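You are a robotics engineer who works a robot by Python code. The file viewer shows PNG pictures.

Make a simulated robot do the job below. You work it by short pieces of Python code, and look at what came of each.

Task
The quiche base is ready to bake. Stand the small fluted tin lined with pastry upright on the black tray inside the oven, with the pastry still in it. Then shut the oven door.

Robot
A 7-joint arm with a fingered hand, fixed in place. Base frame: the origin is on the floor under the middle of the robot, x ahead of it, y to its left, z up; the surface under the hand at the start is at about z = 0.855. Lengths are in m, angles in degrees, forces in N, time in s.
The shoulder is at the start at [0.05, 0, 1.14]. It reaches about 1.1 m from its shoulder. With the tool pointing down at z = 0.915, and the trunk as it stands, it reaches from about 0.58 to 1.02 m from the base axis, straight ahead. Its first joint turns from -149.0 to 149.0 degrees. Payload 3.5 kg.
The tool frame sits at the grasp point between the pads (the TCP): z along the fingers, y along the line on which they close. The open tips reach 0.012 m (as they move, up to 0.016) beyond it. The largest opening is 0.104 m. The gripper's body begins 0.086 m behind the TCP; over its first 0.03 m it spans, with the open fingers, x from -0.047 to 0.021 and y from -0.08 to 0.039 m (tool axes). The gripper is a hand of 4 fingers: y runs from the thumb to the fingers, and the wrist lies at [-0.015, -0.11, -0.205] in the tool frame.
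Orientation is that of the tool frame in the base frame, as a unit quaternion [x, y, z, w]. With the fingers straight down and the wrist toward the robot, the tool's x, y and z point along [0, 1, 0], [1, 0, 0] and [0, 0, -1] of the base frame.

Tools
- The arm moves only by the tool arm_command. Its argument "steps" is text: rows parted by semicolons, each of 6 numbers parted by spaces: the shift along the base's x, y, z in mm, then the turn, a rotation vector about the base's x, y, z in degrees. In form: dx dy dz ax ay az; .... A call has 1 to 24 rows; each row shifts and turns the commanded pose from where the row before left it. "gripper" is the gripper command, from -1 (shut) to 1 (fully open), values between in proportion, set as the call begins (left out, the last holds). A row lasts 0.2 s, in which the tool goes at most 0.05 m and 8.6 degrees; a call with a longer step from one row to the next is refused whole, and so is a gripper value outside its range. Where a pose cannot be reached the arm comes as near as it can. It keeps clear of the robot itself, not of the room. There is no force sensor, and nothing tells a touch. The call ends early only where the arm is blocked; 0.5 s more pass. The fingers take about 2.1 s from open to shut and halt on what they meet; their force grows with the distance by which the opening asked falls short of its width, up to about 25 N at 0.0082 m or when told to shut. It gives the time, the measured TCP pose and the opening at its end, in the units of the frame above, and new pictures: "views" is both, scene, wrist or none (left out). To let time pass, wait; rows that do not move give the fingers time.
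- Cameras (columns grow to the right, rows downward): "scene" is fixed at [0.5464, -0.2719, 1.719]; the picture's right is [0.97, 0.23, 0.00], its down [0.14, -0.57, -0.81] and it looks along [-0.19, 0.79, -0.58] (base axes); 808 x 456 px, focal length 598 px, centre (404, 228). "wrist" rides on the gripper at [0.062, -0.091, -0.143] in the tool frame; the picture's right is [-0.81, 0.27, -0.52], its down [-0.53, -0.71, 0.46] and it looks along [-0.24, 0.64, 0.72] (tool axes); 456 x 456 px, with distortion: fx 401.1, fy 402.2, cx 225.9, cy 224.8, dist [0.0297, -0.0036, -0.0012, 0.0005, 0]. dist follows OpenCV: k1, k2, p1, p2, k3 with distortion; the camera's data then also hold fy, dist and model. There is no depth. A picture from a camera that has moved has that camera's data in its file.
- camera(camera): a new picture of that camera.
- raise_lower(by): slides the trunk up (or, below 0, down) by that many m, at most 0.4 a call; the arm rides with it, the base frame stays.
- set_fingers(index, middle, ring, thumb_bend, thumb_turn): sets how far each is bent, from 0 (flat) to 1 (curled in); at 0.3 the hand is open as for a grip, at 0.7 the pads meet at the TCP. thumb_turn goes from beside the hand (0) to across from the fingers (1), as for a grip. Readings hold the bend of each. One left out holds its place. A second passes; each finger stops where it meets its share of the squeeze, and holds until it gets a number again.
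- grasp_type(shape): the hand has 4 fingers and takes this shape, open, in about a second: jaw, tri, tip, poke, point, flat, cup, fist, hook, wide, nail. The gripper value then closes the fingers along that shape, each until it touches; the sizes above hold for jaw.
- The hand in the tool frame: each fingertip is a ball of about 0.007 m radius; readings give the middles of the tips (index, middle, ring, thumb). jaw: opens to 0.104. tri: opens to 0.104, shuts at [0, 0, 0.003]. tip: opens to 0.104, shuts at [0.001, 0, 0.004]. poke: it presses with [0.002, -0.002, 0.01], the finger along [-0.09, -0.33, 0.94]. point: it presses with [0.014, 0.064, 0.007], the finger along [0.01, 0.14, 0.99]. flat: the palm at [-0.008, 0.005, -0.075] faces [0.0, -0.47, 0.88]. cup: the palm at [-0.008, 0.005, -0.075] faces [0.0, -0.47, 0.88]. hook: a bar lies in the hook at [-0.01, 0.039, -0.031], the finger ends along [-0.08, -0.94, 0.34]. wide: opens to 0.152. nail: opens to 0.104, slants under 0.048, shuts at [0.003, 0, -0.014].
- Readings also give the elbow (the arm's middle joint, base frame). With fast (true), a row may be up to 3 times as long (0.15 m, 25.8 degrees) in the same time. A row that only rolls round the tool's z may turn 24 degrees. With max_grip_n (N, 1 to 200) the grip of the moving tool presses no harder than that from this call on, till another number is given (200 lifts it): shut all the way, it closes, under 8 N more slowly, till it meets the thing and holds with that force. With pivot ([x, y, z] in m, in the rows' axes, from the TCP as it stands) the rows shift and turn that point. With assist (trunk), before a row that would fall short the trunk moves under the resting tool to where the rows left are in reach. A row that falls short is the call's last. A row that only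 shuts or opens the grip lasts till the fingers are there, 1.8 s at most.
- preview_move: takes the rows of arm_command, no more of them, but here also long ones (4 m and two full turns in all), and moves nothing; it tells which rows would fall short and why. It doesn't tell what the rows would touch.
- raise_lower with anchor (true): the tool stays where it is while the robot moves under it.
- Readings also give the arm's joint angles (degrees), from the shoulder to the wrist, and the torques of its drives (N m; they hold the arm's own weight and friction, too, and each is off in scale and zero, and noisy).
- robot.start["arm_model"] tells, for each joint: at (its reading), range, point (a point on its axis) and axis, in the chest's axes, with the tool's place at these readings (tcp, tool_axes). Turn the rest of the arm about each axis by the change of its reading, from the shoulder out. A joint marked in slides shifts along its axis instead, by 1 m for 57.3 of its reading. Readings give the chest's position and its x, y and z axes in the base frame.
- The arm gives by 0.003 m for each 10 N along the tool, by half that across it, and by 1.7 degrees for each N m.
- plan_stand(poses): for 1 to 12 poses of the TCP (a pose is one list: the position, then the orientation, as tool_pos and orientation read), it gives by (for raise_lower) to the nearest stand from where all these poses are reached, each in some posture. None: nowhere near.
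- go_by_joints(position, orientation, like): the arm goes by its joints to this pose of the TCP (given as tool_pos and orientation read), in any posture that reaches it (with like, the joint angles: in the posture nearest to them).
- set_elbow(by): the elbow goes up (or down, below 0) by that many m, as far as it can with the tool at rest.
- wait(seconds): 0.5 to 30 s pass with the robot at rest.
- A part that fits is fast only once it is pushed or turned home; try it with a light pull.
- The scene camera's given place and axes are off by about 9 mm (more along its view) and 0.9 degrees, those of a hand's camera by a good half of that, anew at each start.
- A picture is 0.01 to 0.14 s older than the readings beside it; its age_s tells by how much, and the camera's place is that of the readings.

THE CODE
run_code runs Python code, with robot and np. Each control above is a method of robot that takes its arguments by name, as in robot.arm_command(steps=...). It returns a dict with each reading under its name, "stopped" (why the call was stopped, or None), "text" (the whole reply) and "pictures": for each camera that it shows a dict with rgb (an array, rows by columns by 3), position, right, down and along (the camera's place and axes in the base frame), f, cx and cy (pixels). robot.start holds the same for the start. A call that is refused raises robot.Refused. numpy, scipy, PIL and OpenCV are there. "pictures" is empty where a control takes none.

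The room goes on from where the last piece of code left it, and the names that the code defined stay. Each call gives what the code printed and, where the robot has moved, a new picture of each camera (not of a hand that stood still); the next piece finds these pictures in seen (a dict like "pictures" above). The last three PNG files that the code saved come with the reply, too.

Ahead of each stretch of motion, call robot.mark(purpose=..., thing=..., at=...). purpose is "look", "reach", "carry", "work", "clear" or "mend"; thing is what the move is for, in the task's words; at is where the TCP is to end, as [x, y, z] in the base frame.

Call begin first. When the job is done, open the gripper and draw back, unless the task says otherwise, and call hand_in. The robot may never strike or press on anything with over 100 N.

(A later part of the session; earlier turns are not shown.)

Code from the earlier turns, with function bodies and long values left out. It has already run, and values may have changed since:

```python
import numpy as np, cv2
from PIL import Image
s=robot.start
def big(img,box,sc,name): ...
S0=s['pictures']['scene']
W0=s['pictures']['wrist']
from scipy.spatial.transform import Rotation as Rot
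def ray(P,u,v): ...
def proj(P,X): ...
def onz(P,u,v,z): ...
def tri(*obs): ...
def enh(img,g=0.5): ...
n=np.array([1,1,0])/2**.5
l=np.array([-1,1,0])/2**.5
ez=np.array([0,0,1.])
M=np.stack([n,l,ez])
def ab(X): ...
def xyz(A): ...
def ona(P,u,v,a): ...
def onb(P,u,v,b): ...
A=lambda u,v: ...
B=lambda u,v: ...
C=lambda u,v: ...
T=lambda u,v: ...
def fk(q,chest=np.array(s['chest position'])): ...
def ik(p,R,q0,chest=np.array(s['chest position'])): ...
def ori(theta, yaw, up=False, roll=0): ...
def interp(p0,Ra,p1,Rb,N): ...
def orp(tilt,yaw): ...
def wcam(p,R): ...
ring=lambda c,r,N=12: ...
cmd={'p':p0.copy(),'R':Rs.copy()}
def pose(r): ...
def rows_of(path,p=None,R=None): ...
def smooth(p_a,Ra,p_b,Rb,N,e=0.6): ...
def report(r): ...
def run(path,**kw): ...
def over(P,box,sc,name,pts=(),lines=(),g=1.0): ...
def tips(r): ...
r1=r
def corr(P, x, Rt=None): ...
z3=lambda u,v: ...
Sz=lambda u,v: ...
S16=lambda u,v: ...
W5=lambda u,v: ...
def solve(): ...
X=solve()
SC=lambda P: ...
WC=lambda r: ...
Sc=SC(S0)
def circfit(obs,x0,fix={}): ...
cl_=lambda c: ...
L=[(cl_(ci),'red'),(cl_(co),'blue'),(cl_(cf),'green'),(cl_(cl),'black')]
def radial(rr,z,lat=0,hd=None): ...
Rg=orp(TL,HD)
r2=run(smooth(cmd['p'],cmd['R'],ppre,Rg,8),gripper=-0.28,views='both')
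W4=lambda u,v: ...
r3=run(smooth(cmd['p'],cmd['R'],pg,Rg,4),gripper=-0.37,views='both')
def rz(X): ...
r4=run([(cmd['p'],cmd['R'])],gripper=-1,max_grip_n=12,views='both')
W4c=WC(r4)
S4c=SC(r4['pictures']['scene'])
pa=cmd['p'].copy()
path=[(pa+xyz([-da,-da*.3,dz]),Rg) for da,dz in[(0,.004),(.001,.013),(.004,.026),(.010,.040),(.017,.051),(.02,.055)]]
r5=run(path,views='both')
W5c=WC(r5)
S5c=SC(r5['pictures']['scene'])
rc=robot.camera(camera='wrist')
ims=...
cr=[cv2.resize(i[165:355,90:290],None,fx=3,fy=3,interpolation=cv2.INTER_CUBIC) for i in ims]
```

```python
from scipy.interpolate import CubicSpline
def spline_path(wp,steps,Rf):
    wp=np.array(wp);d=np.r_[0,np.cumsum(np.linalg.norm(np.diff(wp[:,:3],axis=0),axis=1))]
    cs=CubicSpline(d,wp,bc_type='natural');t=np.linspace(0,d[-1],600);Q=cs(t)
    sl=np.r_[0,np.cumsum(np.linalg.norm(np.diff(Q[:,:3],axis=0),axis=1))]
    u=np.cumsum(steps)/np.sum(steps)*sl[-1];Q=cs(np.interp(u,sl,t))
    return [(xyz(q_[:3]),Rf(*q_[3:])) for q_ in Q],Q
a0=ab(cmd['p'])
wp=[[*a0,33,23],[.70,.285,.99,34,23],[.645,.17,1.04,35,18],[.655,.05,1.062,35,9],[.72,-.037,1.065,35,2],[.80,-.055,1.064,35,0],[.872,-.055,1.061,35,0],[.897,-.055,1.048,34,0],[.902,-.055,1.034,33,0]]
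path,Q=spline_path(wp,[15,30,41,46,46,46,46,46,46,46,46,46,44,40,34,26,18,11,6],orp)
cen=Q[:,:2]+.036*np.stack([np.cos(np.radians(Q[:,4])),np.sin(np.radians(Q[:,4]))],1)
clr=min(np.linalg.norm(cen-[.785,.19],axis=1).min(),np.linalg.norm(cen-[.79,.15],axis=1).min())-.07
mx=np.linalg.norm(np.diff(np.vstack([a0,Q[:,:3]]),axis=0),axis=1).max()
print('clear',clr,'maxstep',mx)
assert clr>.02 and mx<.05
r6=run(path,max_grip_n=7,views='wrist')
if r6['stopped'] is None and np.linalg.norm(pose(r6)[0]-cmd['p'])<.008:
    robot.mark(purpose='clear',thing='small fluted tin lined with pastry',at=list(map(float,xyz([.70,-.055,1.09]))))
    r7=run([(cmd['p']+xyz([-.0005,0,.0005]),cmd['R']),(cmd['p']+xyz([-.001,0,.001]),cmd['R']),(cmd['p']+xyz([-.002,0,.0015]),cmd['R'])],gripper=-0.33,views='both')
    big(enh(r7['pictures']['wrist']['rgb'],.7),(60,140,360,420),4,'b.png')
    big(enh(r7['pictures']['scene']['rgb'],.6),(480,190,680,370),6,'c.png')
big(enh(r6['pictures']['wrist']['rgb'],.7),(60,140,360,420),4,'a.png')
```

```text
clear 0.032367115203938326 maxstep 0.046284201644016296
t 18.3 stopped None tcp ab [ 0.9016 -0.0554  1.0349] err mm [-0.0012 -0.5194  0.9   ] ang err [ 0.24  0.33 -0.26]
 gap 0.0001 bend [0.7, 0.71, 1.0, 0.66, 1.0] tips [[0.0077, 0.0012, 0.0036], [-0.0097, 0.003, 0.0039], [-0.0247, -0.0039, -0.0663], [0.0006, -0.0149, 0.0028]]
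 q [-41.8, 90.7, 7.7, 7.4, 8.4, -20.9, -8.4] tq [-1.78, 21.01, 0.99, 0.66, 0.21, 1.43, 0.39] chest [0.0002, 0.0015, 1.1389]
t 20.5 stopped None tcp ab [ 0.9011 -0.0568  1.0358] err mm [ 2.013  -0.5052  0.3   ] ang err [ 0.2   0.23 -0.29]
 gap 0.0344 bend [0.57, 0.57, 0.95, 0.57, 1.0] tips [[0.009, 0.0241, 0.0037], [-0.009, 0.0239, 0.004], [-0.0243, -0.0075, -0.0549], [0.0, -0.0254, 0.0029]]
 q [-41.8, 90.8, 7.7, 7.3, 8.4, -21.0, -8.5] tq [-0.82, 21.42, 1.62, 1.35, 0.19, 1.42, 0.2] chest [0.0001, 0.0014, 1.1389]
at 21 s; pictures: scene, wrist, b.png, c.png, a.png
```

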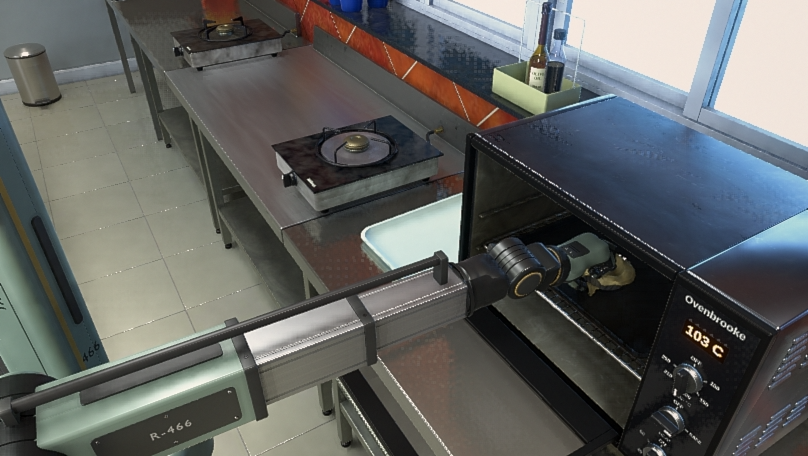

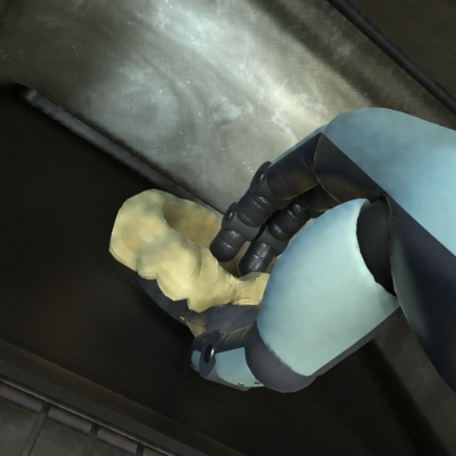

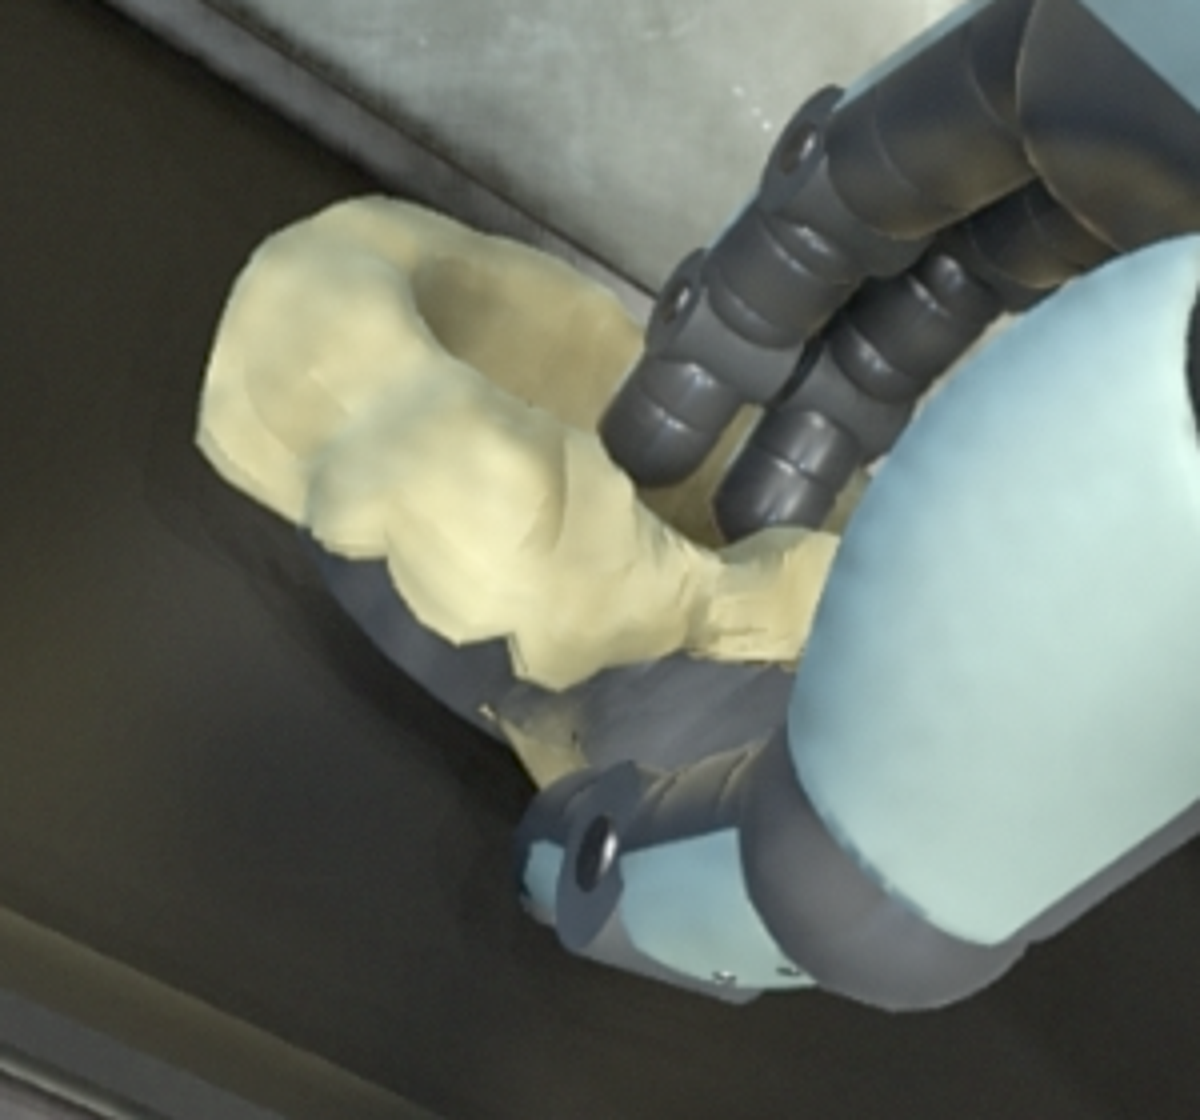

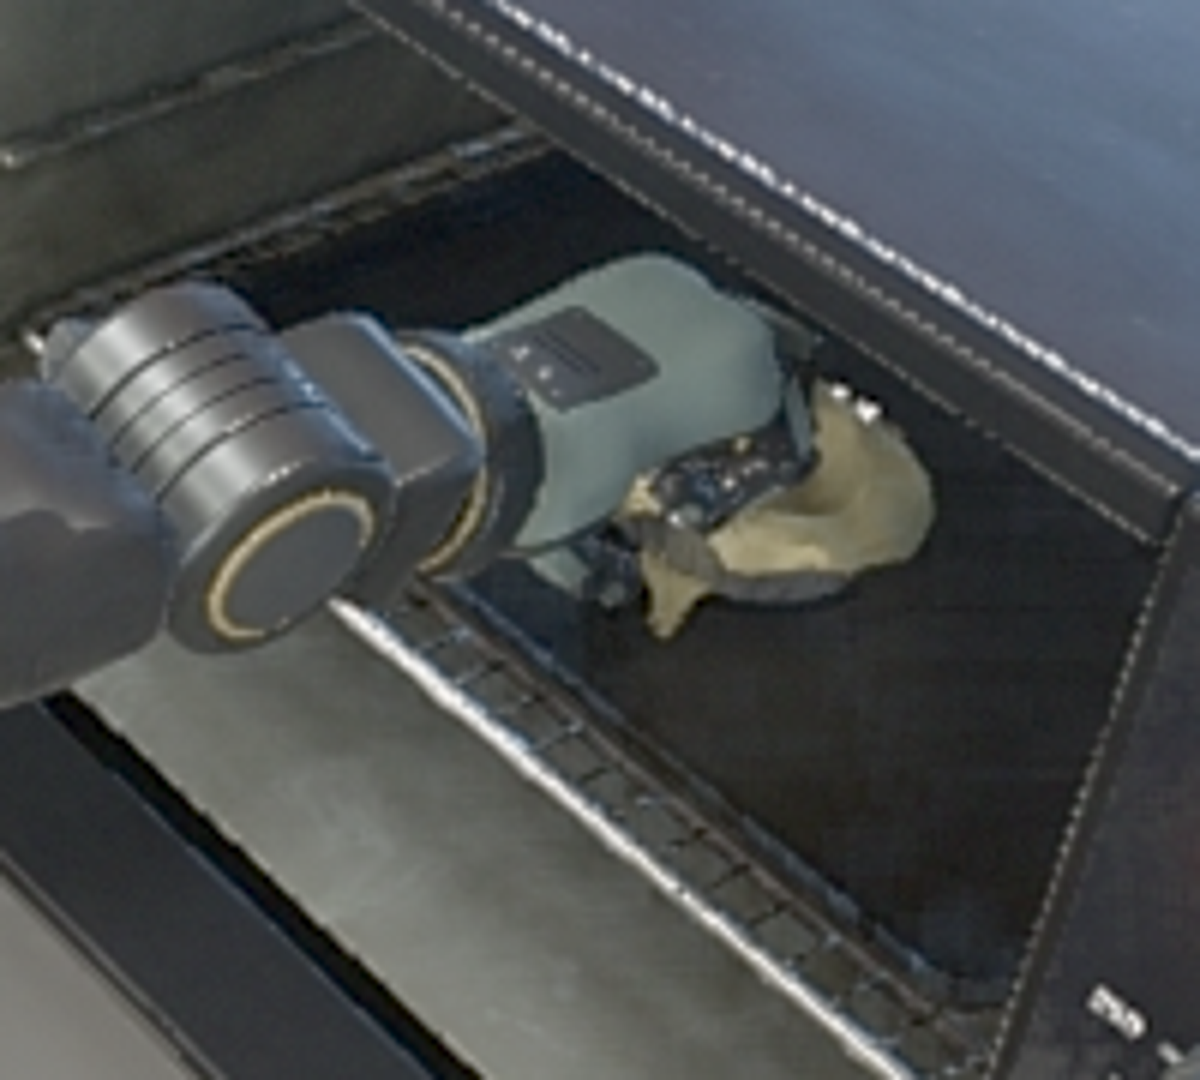

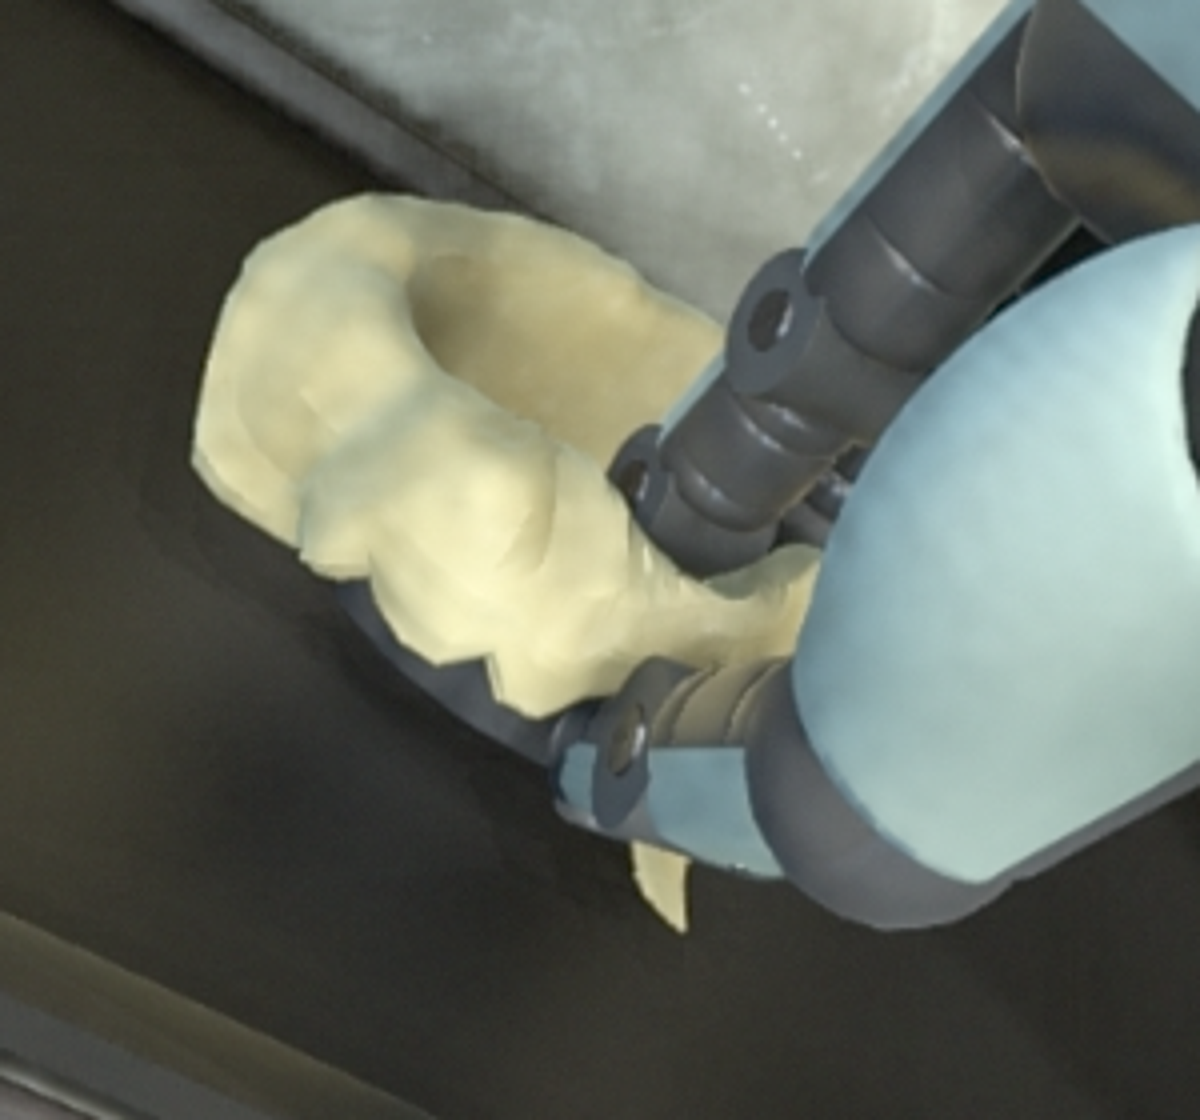

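```python
avg=np.mean([S0['rgb'].astype(float),r1['pictures']['scene']['rgb'].astype(float)],0).astype(np.uint8)
big(enh(avg,.55),(305,315,425,456),9,'a.png')
big(enh(seen['scene']['rgb'],.55),(305,340,445,456),9,'b.png')
big(enh(avg,.55),(560,380,680,456),10,'c.png')
W0c=corr(W0,X[6:12],pose(s)[1])
for k,p in {'door FL':(110,277),'door hingeL':(690,55),'door hingeR':(1320,660),'door edge':(440,740),'glassFL':(190,270),'handleL':(137,348),'handle':(385,740)}.items():
    print(k,[ab(onz(Sc,*B(*p),z)) for z in (.91,.9,.88,.86,.84)])
for k,p in {'doorFR':(100+1168/5,330+200/5),'doorFRb':(100+1168/5,330+185/5),'front':(100+820/5,330+420/5),'glassFL':(100+262/5,330+608/5)}.items():
    print(k,[ab(onz(W0c,*p,z)) for z in (.91,.9,.88,.86)])
print(tri((Sc,*B(190,270)),(W0c,100+262/5,330+608/5)),ab(tri((Sc,*B(190,270)),(W0c,100+262/5,330+608/5))[0]))
```

```text
door FL [array([0.4615, 0.1708, 0.91  ]), array([0.4648, 0.1801, 0.9   ]), array([0.4714, 0.1987, 0.88  ]), array([0.478 , 0.2172, 0.86  ]), array([0.4847, 0.2357, 0.84  ])]
door hingeL [array([0.7816, 0.1594, 0.91  ]), array([0.7889, 0.1685, 0.9   ]), array([0.8035, 0.1868, 0.88  ]), array([0.818, 0.205, 0.86 ]), array([0.8326, 0.2233, 0.84  ])]
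door hingeR [array([ 0.7812, -0.262 ,  0.91  ]), array([ 0.7885, -0.2581,  0.9   ]), array([ 0.8031, -0.2503,  0.88  ]), array([ 0.8176, -0.2424,  0.86  ]), array([ 0.8321, -0.2346,  0.84  ])]
door edge [array([ 0.4684, -0.1139,  0.91  ]), array([ 0.4718, -0.1081,  0.9   ]), array([ 0.4786, -0.0966,  0.88  ]), array([ 0.4854, -0.0851,  0.86  ]), array([ 0.4922, -0.0736,  0.84  ])]
glassFL [array([0.495 , 0.1557, 0.91  ]), array([0.4987, 0.1648, 0.9   ]), array([0.5061, 0.183 , 0.88  ]), array([0.5136, 0.2012, 0.86  ]), array([0.5211, 0.2193, 0.84  ])]
handleL [array([0.4537, 0.1249, 0.91  ]), array([0.4569, 0.1336, 0.9   ]), array([0.4634, 0.151 , 0.88  ]), array([0.4698, 0.1685, 0.86  ]), array([0.4762, 0.1859, 0.84  ])]
handle [array([ 0.4506, -0.1031,  0.91  ]), array([ 0.4538, -0.0972,  0.9   ]), array([ 0.4601, -0.0854,  0.88  ]), array([ 0.4665, -0.0737,  0.86  ]), array([ 0.4728, -0.0619,  0.84  ])]
doorFR [array([ 0.4592, -0.2636,  0.91  ]), array([ 0.4573, -0.2741,  0.9   ]), array([ 0.4536, -0.2952,  0.88  ]), array([ 0.4498, -0.3163,  0.86  ])]
doorFRb [array([ 0.464 , -0.2674,  0.91  ]), array([ 0.4622, -0.278 ,  0.9   ]), array([ 0.4586, -0.2991,  0.88  ]), array([ 0.455 , -0.3203,  0.86  ])]
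front [array([ 0.4566, -0.061 ,  0.91  ]), array([ 0.4546, -0.0682,  0.9   ]), array([ 0.4508, -0.0827,  0.88  ]), array([ 0.447 , -0.0971,  0.86  ])]
glassFL [array([0.4911, 0.1436, 0.91  ]), array([0.4897, 0.1397, 0.9   ]), array([0.487 , 0.1319, 0.88  ]), array([0.4843, 0.1241, 0.86  ])]
(array([0.2437, 0.452 , 0.9191]), [0.0004, 0.0004]) [0.4919 0.1473 0.9191]
at 21 s; pictures: a.png, b.png, c.png
```

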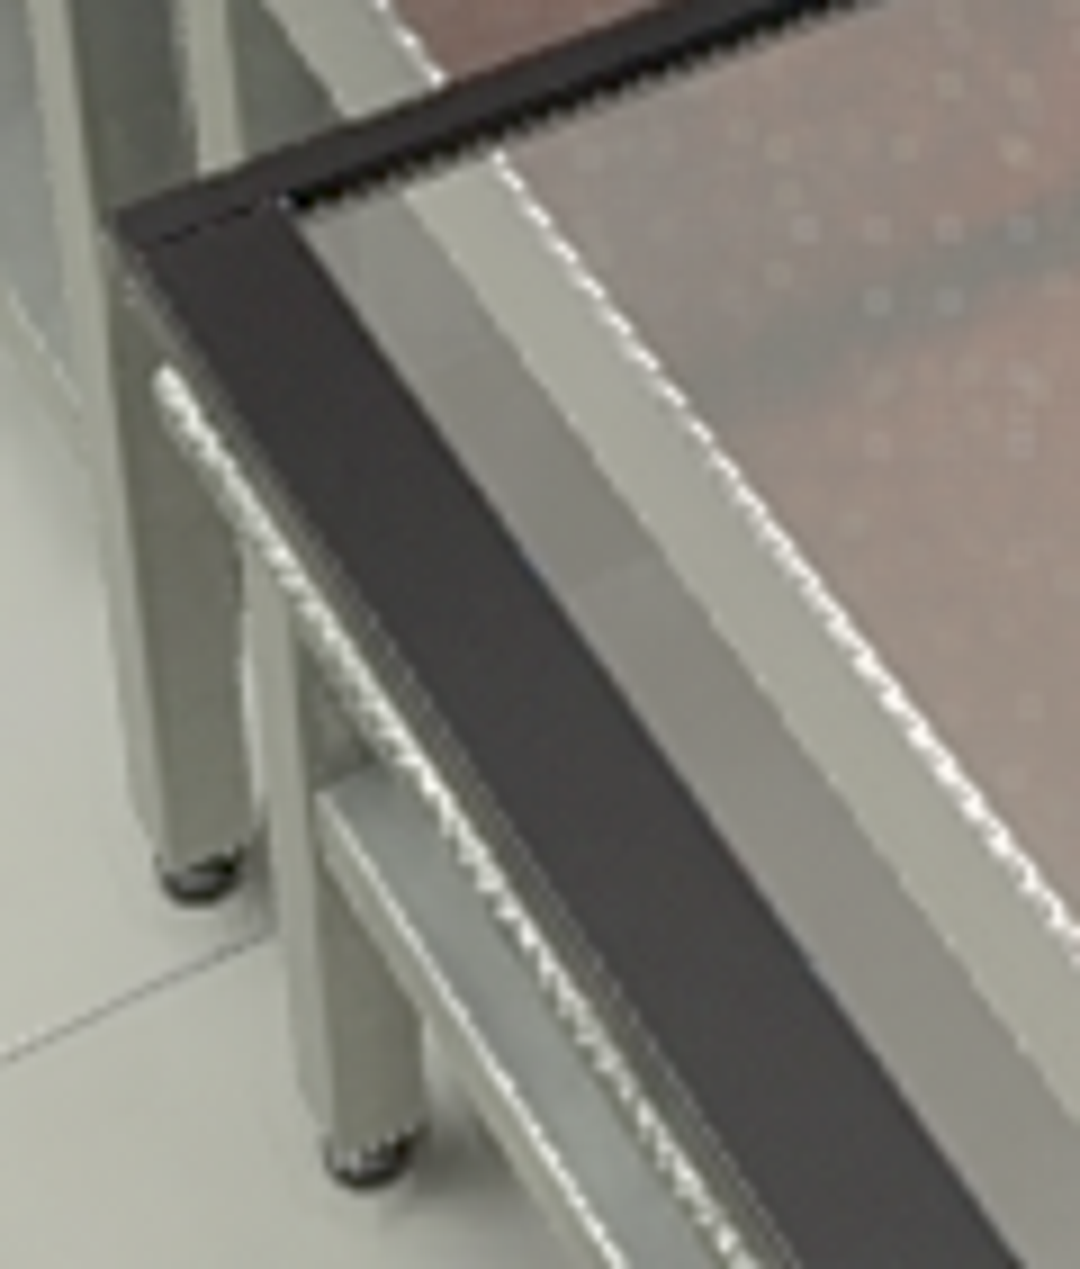

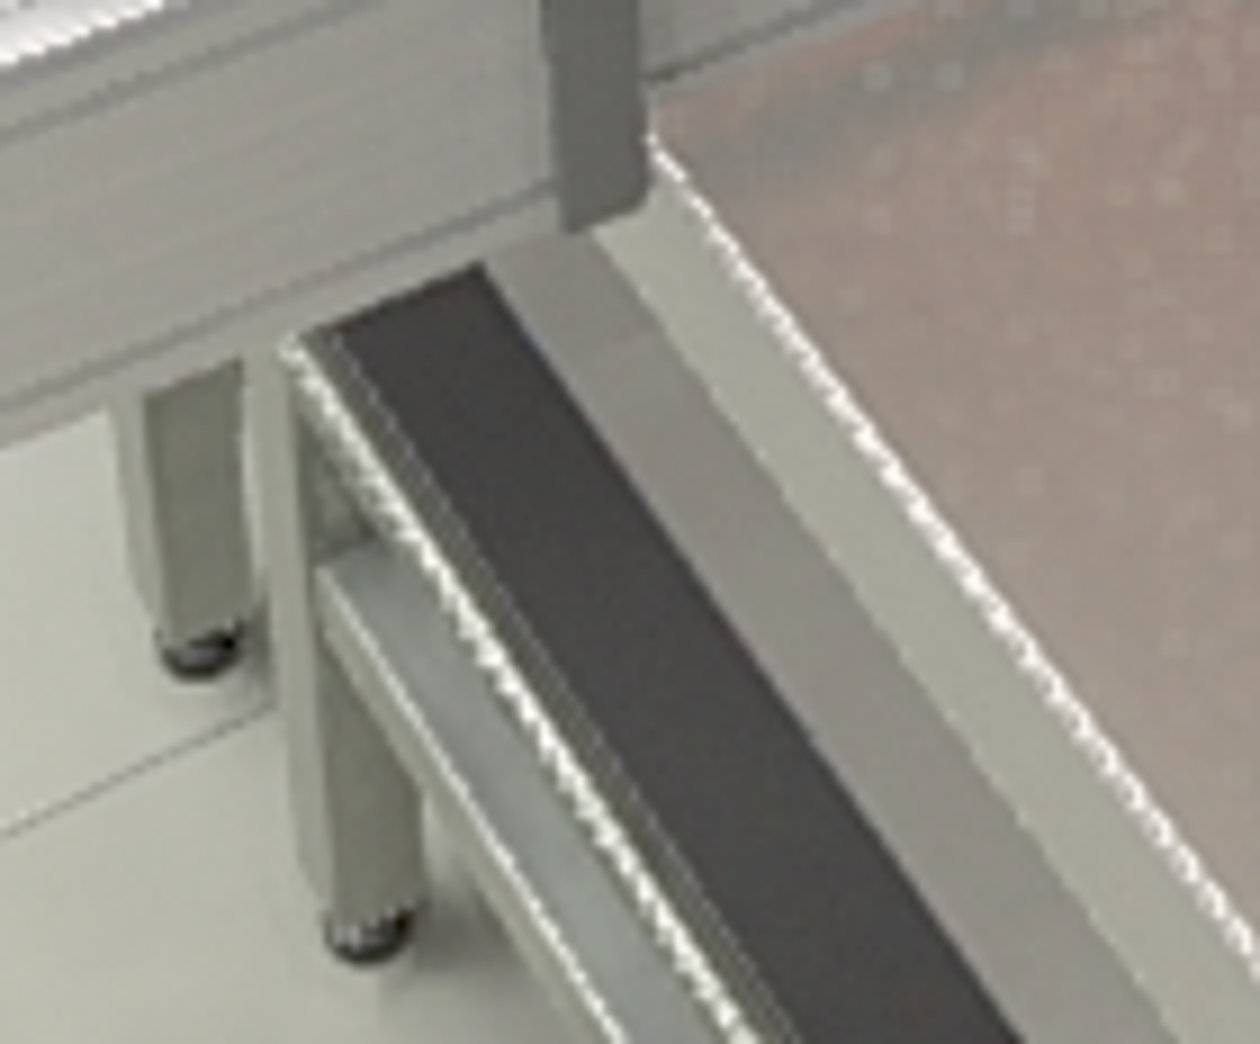

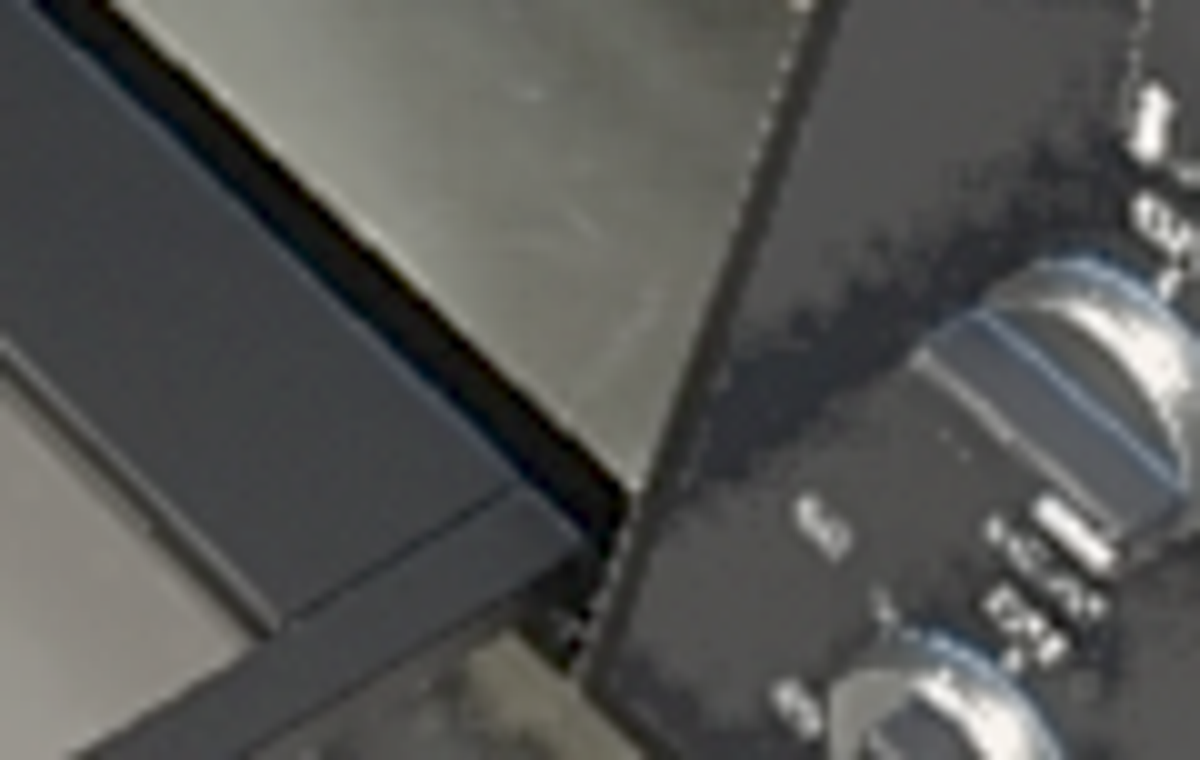

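```python
a0=ab(cmd['p'])
wp=[[*a0,33,0],[.8885,-.055,1.049,33,0],[.874,-.055,1.066,33,0],[.84,-.055,1.073,34,0],[.78,-.05,1.073,35,0],[.72,-.025,1.073,36,0]]
path,Q=spline_path(wp,[5,10,14,19,26,34,38,32,20,8],orp)
print(Q)
robot.mark(purpose='clear',thing='small fluted tin lined with pastry',at=list(map(float,path[-1][0])))
r8=run(path,gripper=-0.2,views='both')
big(enh(r8['pictures']['wrist']['rgb'],.6),(100,180,300,360),6,'a.png')
big(enh(r8['pictures']['scene']['rgb'],.6),(540,220,660,330),10,'b.png')
```

```text
[[ 0.8967 -0.055   1.0391 33.0069  0.    ]
 [ 0.8904 -0.055   1.0466 33.0071  0.    ]
 [ 0.8822 -0.055   1.0575 32.9605  0.    ]
 [ 0.8682 -0.055   1.0692 33.1231  0.    ]
 [ 0.8433 -0.055   1.0729 33.903   0.    ]
 [ 0.8101 -0.0543  1.0731 34.6259  0.    ]
 [ 0.7736 -0.0483  1.073  35.0847  0.    ]
 [ 0.7445 -0.037   1.073  35.5491  0.    ]
 [ 0.727  -0.0285  1.073  35.8696  0.    ]
 [ 0.72   -0.025   1.073  36.      0.    ]]
t 23.0 stopped None tcp ab [ 0.7193 -0.0265  1.0735] err mm [ 0.6054 -1.5392  0.5   ] ang err [-0.32  0.24 -0.23]
 gap 0.0399 bend [0.54, 0.54, 0.95, 0.55, 1.0] tips [[0.0094, 0.0263, 0.0041], [-0.0094, 0.0274, 0.004], [-0.0243, -0.0075, -0.0549], [0.0, -0.0289, 0.0036]]
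 q [-44.3, 94.5, 2.4, 2.0, 1.4, -21.9, -1.3] tq [-1.99, 15.16, 2.68, 1.85, 0.13, 1.6, 0.28] chest [-0.0001, 0.0013, 1.1389]
at 24 s; pictures: scene, wrist, a.png, b.png
```

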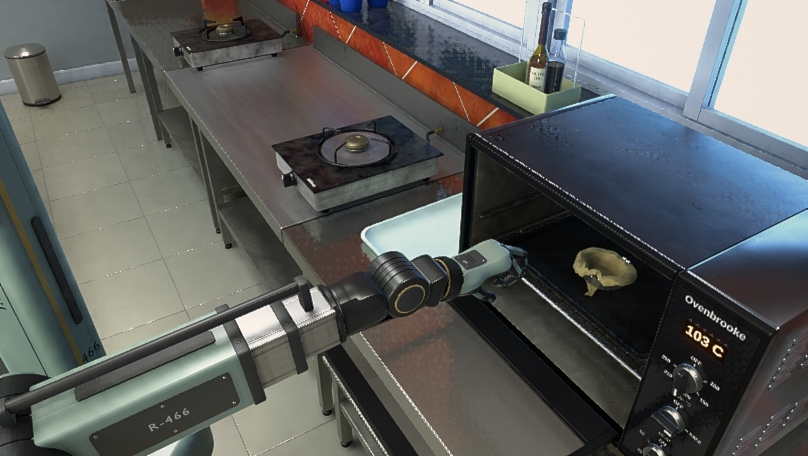

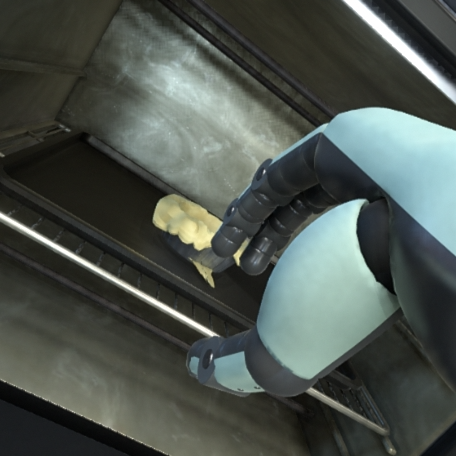

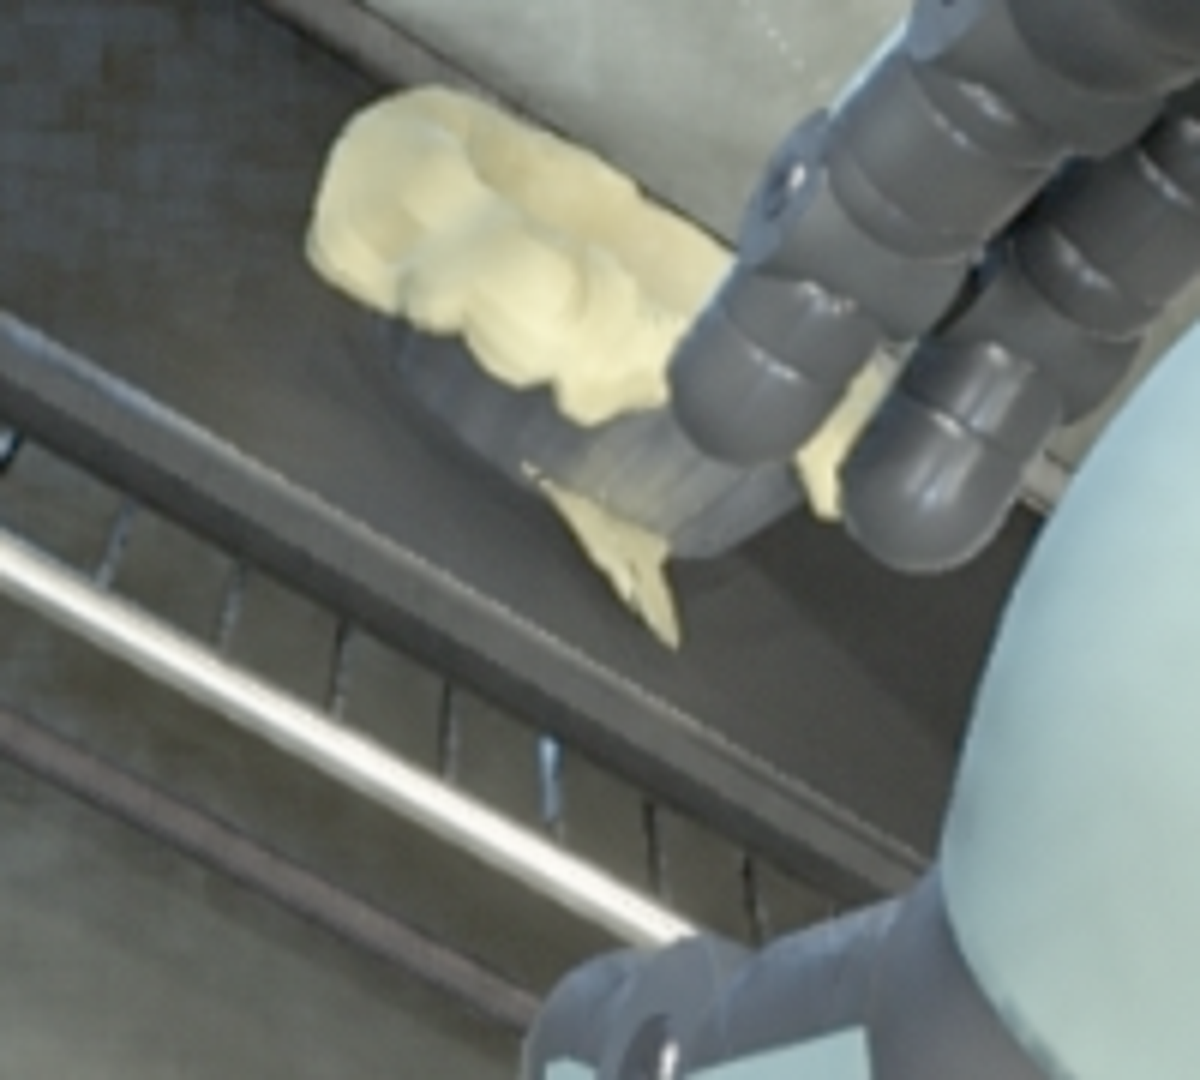

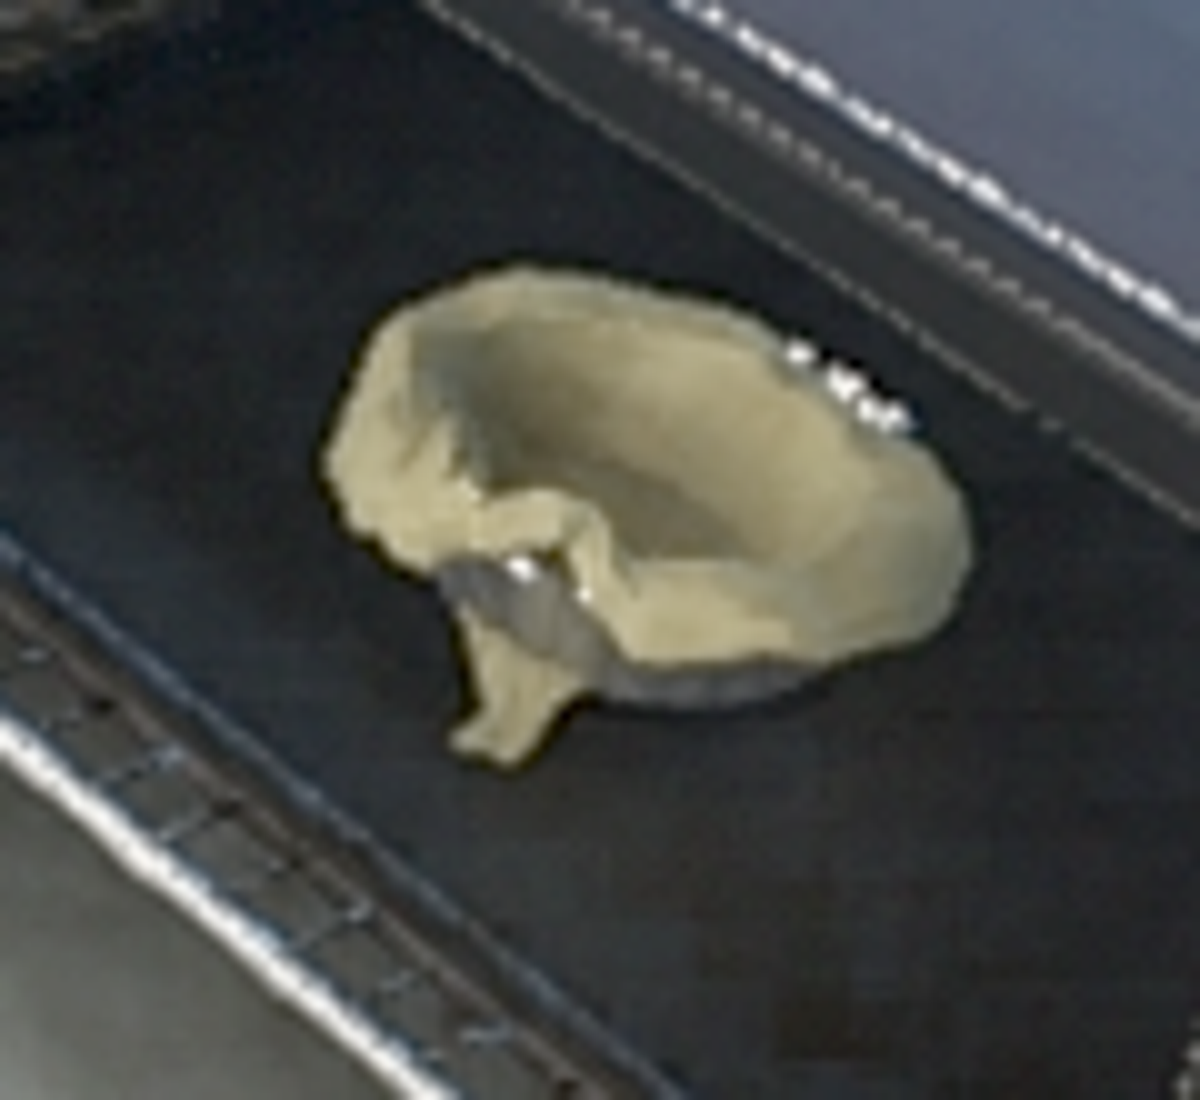

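```python
W8c=WC(r8);S8c=SC(r8['pictures']['scene']);W7c=WC(r7)
a6=lambda u,v:(100+u/6,180+v/6);s10=lambda u,v:(540+u/10,220+v/10);w7=lambda u,v:(60+u/4,140+v/4)
foot=[(W8c,a6(*p)) for p in[(400,385),(440,425),(490,462),(690,557),(730,550)]]+[(S8c,s10(*p)) for p in[(630,702),(700,710),(760,700),(805,680)]]+[(W7c,w7(*p)) for p in[(345,615),(400,668),(470,720)]]
cf2=circfit(foot,[.94,-.055,1.01,.0366],{'r':(.0366,.0003)})
top=cf2+[0,0,.029,.011]
L2=[(cl_(cf2),'green'),(cl_(top),'red')]
over(W8c,(130,180,270,300),8,'a.png',lines=L2,g=.55);over(S8c,(560,235,650,310),12,'b.png',lines=L2,g=.55);over(W7c,(80,170,320,380),5,'c.png',lines=L2,g=.55)
```

```text
[ 0.9496 -0.0507  1.0073  0.0366] [ 0.9  0.5 -0.3 -0.9  0.6  1.6  1.2  0.3 -0.7  0.4 -0.3 -0.8  0.1]
at 24 s; pictures: a.png, b.png, c.png
```

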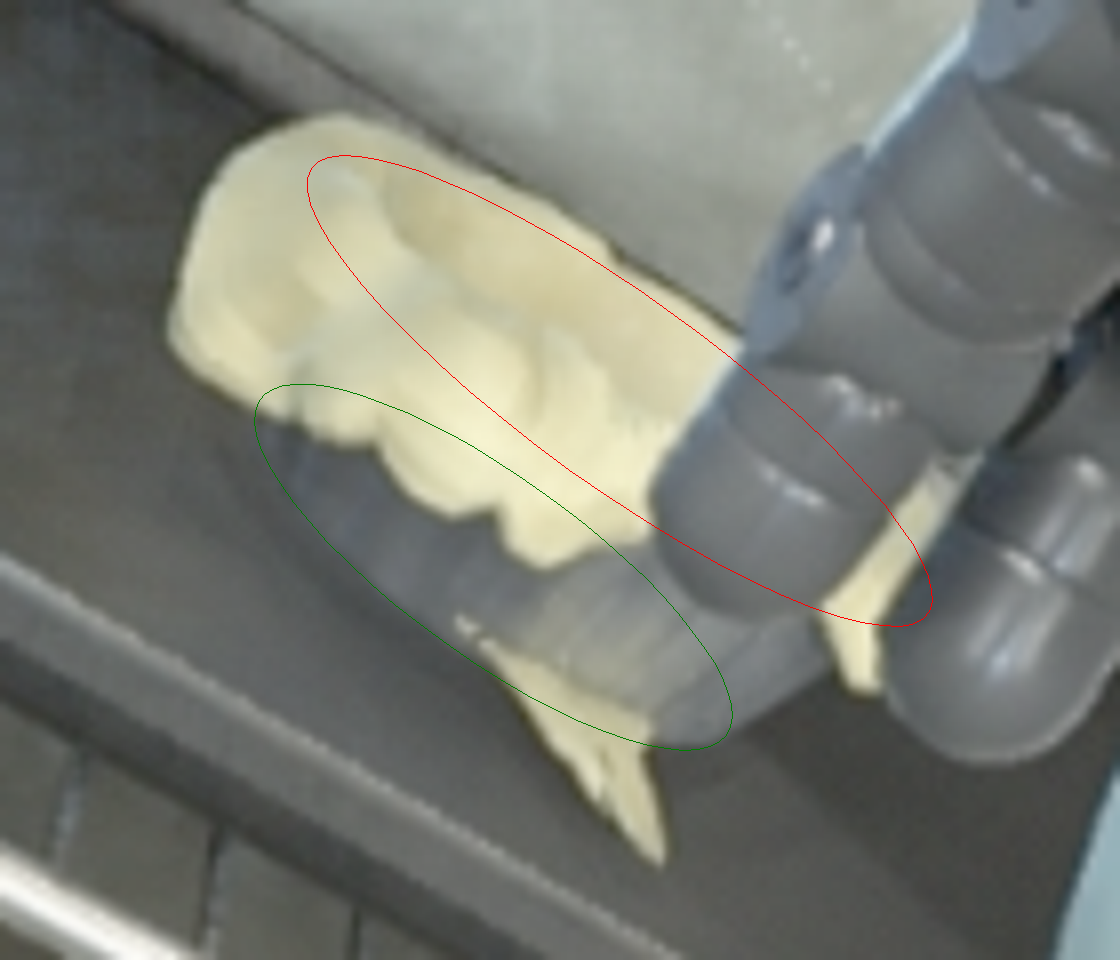

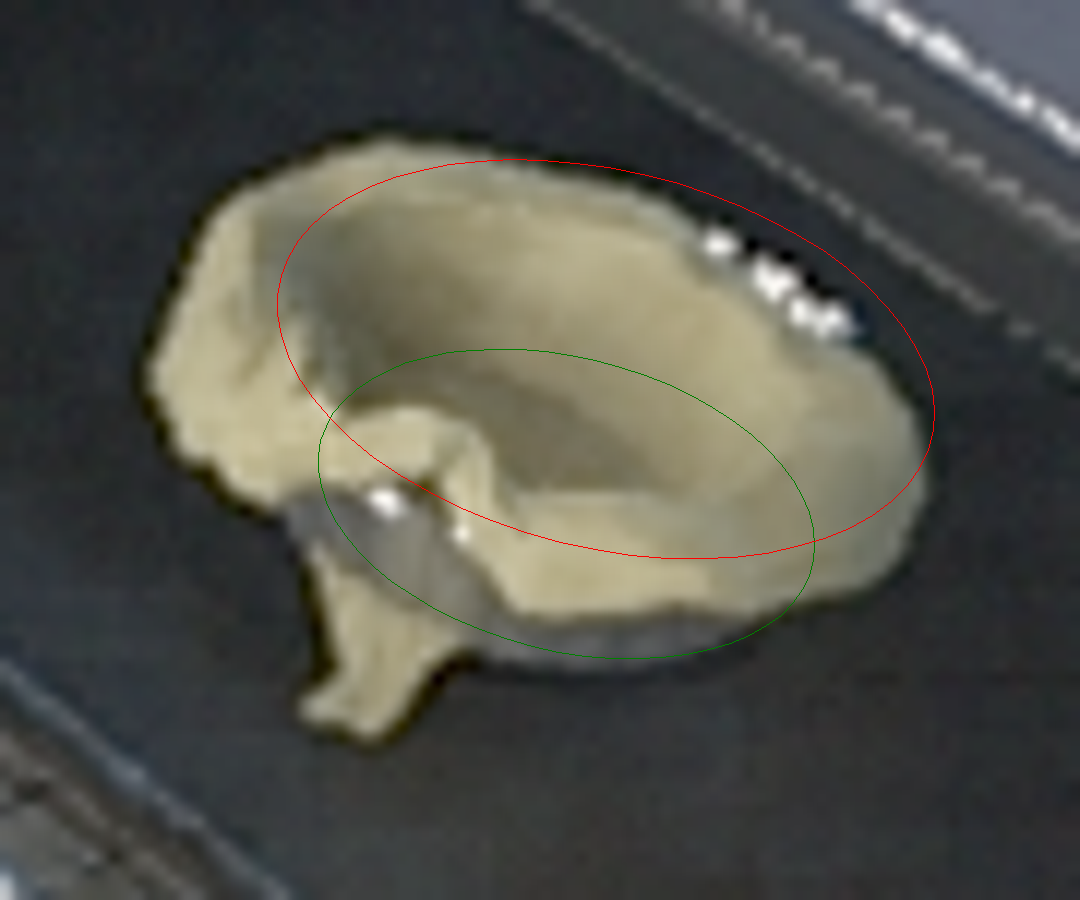

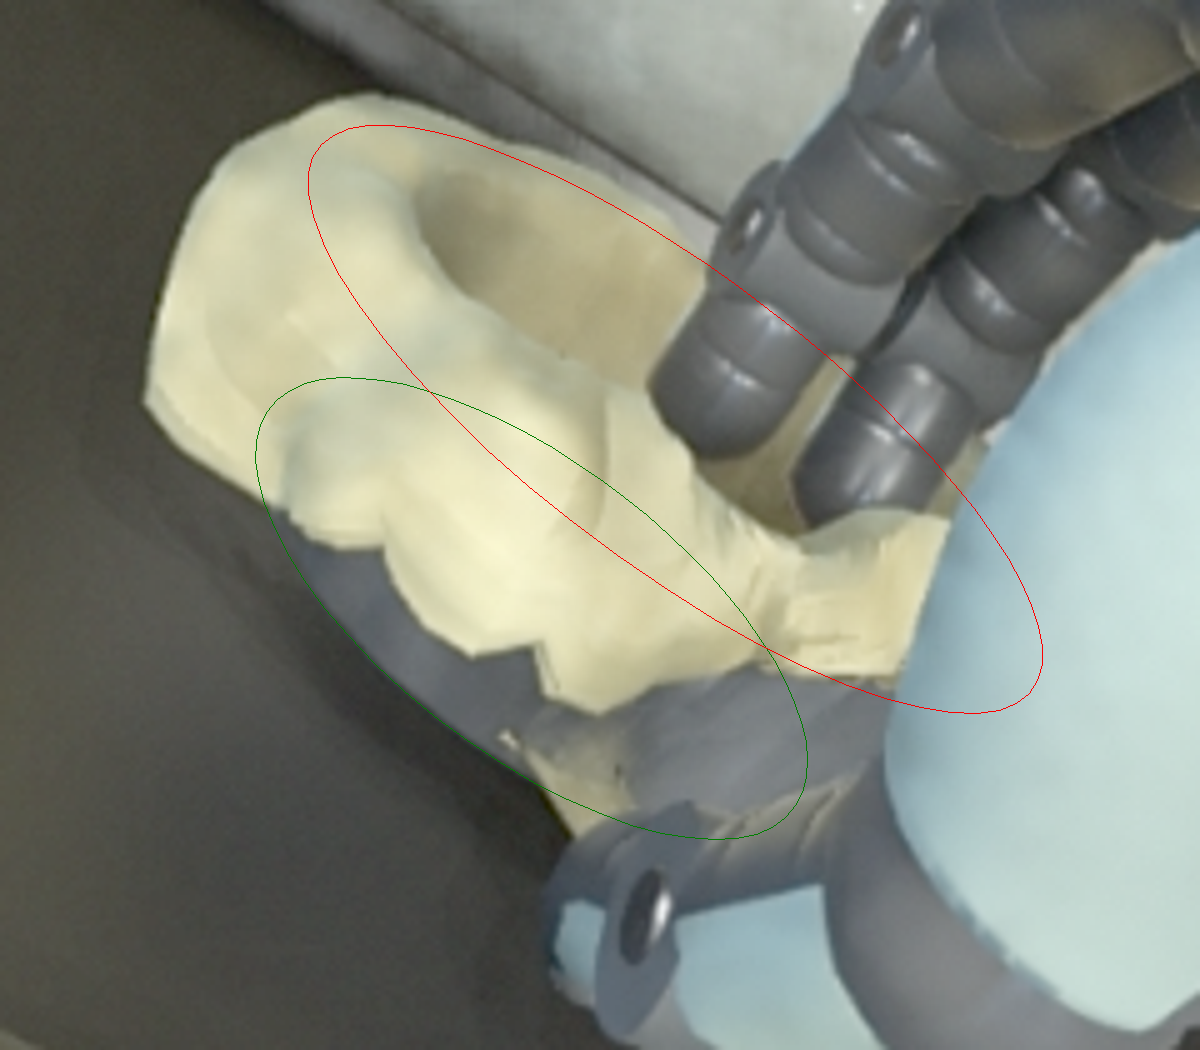

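```python
pS,RS=pose(s)
def onplane_tool(P,u,v,p,R,xv):
    o,d=ray(P,u,v);o=R.T@(o-p);d=R.T@d;return o+d*(xv-o[0])/d[0]
for p in[(850,90),(990,300),(1030,335),(1035,450),(1030,580),(1000,660)]: print(onplane_tool(Sc,280+p[0]/10,p[1]/10,pS,RS,-.010))
HP=[((x_,y_,z_),rr) for x_ in(.009,-.010) for y_,z_,rr in[(.028,-.08,.012),(.04,-.06,.01),(.054,-.04,.01),(.059,-.018,.009),(.059,.003,.007)]]
HP+=[((0,-.06,.002),.008),((0,-.055,-.025),.01),((0,-.05,-.06),.017),((0,-.05,-.095),.022),((-.025,.015,-.04),.012),((-.025,.015,-.09),.024),((0,.015,-.09),.024),((-.013,-.03,-.12),.038),((-.015,-.071,-.153),.045),((-.015,-.11,-.205),.052),((.062,-.091,-.143),.025)]
HPp=np.array([h[0] for h in HP]);HPr=np.array([h[1] for h in HP])
def boxd(P,lo,hi): return np.linalg.norm(np.maximum(np.maximum(np.array(lo)-P,P-np.array(hi)),0),axis=1)
SH=np.array([.051,0,1.139])
def body(p,R):
    P=p+HPp@R.T;w=p+R@[-.015,-.11,-.205];arm=np.array([w+(SH-w)*t for t in np.linspace(.15,.8,8)])
    return np.vstack([P,arm])@M.T,np.r_[HPr,np.full(8,.065)]
def clear(p,R):
    P,rr=body(p,R)
    return {k:round(float((boxd(P,*b)-rr).min()),3) for k,b in {'door':([.455,-.27,.85],[.79,.17,.92]),'table':([.56,-1,.3],[1.2,1.5,.86]),'oven':([.785,-.4,.86],[1.2,.19,1.247])}.items()}
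def ord_(beta,psi):
    R=np.stack([l,ez,n],1)
    return Rot.from_rotvec(l*np.radians(beta)).as_matrix()@Rot.from_rotvec(ez*np.radians(psi)).as_matrix()@R
print(np.abs(ord_(54,0)-cmd['R']).max())
a0=ab(cmd['p'])
wp=[[*a0,54,0],[.635,.06,1.065,50,-8],[.53,.17,1.02,42,-20],[.43,.215,.92,31,-30],[.395,.18,.825,22,-33],[.395,.135,.783,18,-33]]
path,Q=spline_path(wp,[12,26,37,42,42,42,42,42,42,42,42,40,36,28,18,8],ord_)
q=np.array(r8['joint angles'])
for (p,R),q_ in zip(path,Q):
    q,e=ik(p,R,q);print(q_.round(3),np.round(q),clear(p,R))
print(robot.preview_move(steps=rows_of(path))['text'])
Cw=wcam(*path[-1]);print(proj(Cw,np.array([xyz([.47,b_,.868]) for b_ in(.15,.1,.05,0,-.1,-.25)])))
```

```text
[-0.01    0.0454 -0.0798]
[-0.01    0.0663 -0.0502]
[-0.01    0.0724 -0.0453]
[-0.01    0.0728 -0.0278]
[-0.01    0.0716 -0.0074]
[-0.01    0.0664  0.0059]
1.1102230246251565e-16
[ 0.71  -0.016  1.073 53.593 -0.86 ] [-46.  94.   2.   2.  -5. -21.   4.] {'door': 0.107, 'table': 0.167, 'oven': 0.018}
[ 0.69   0.004  1.071 52.699 -2.734] [-50.  94.   1.   1. -19. -20.  17.] {'door': 0.105, 'table': 0.165, 'oven': 0.039}
[ 0.66   0.033  1.069 51.347 -5.46 ] [-55.  93.   0.   0. -40. -22.  37.] {'door': 0.102, 'table': 0.162, 'oven': 0.069}
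[ 0.628  0.067  1.064 49.609 -8.704] [-63.  91.  -0.  -0. -61. -28.  56.] {'door': 0.095, 'table': 0.155, 'oven': 0.102}
[  0.598   0.102   1.055  47.577 -12.134] [-71.  89.  -1.  -1. -75. -36.  70.] {'door': 0.085, 'table': 0.145, 'oven': 0.133}
[  0.567   0.135   1.042  45.227 -15.696] [-79.  85.  -1.  -1. -85. -47.  79.] {'door': 0.07, 'table': 0.135, 'oven': 0.165}
[  0.536   0.165   1.024  42.556 -19.302] [-87.  81.  -0.  -0. -92. -57.  86.] {'door': 0.051, 'table': 0.126, 'oven': 0.198}
[  0.504   0.189   1.001  39.598 -22.815] [-95.  75.  -0.  -0. -96. -68.  91.] {'door': 0.03, 'table': 0.124, 'oven': 0.232}
[  0.471   0.206   0.972  36.324 -26.098] [-101.   69.    0.    0.  -98.  -79.   97.] {'door': 0.032, 'table': 0.13, 'oven': 0.267}
[  0.441   0.215   0.937  32.691 -28.955] [-106.   63.    1.    1. -100.  -88.  102.] {'door': 0.054, 'table': 0.14, 'oven': 0.3}
[  0.418   0.212   0.897  28.777 -31.111] [-109.   56.    2.    2. -100.  -95.  108.] {'door': 0.038, 'table': 0.13, 'oven': 0.327}
[  0.402   0.2     0.857  25.027 -32.426] [-110.   50.    2.    2. -101. -101.  115.] {'door': 0.029, 'table': 0.128, 'oven': 0.345}
[  0.395   0.179   0.824  21.889 -33.011] [-109.   45.    3.    3. -102. -104.  121.] {'door': 0.028, 'table': 0.13, 'oven': 0.354}
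[  0.394   0.157   0.802  19.776 -33.087] [-108.   41.    3.    3. -103. -105.  126.] {'door': 0.027, 'table': 0.132, 'oven': 0.357}
[  0.395   0.142   0.789  18.538 -33.033] [-106.   38.    3.    3. -104. -106.  129.] {'door': 0.028, 'table': 0.133, 'oven': 0.358}
[  0.395   0.135   0.783  18.    -33.   ] [-105.   37.    3.    3. -105. -106.  130.] {'door': 0.03, 'table': 0.133, 'oven': 0.358}
would fall short: row 4, 5, 6, 7, 8, 9, 10, 11, 12, 13, 14, 15 (row 4: joint 3, 4 at its end (1 is at the shoulder); short by 0.029 m and 2.0 degrees; the last pose is in reach with the trunk moved by -0.05 m; with assist the robot looks for a place from which the rows are in reach)
fingertips at the last pose, as now bent (base frame): [[0.192, 0.389, 0.806], [0.197, 0.372, 0.81], [0.137, 0.338, 0.795], [0.181, 0.368, 0.755]]
[[202.4168 149.7804]
 [232.8657 206.234 ]
 [257.5324 251.9007]
 [277.9772 289.7064]
 [310.0021 348.8463]
 [343.9036 411.3532]]
at 26 s; pictures: scene, wrist
```

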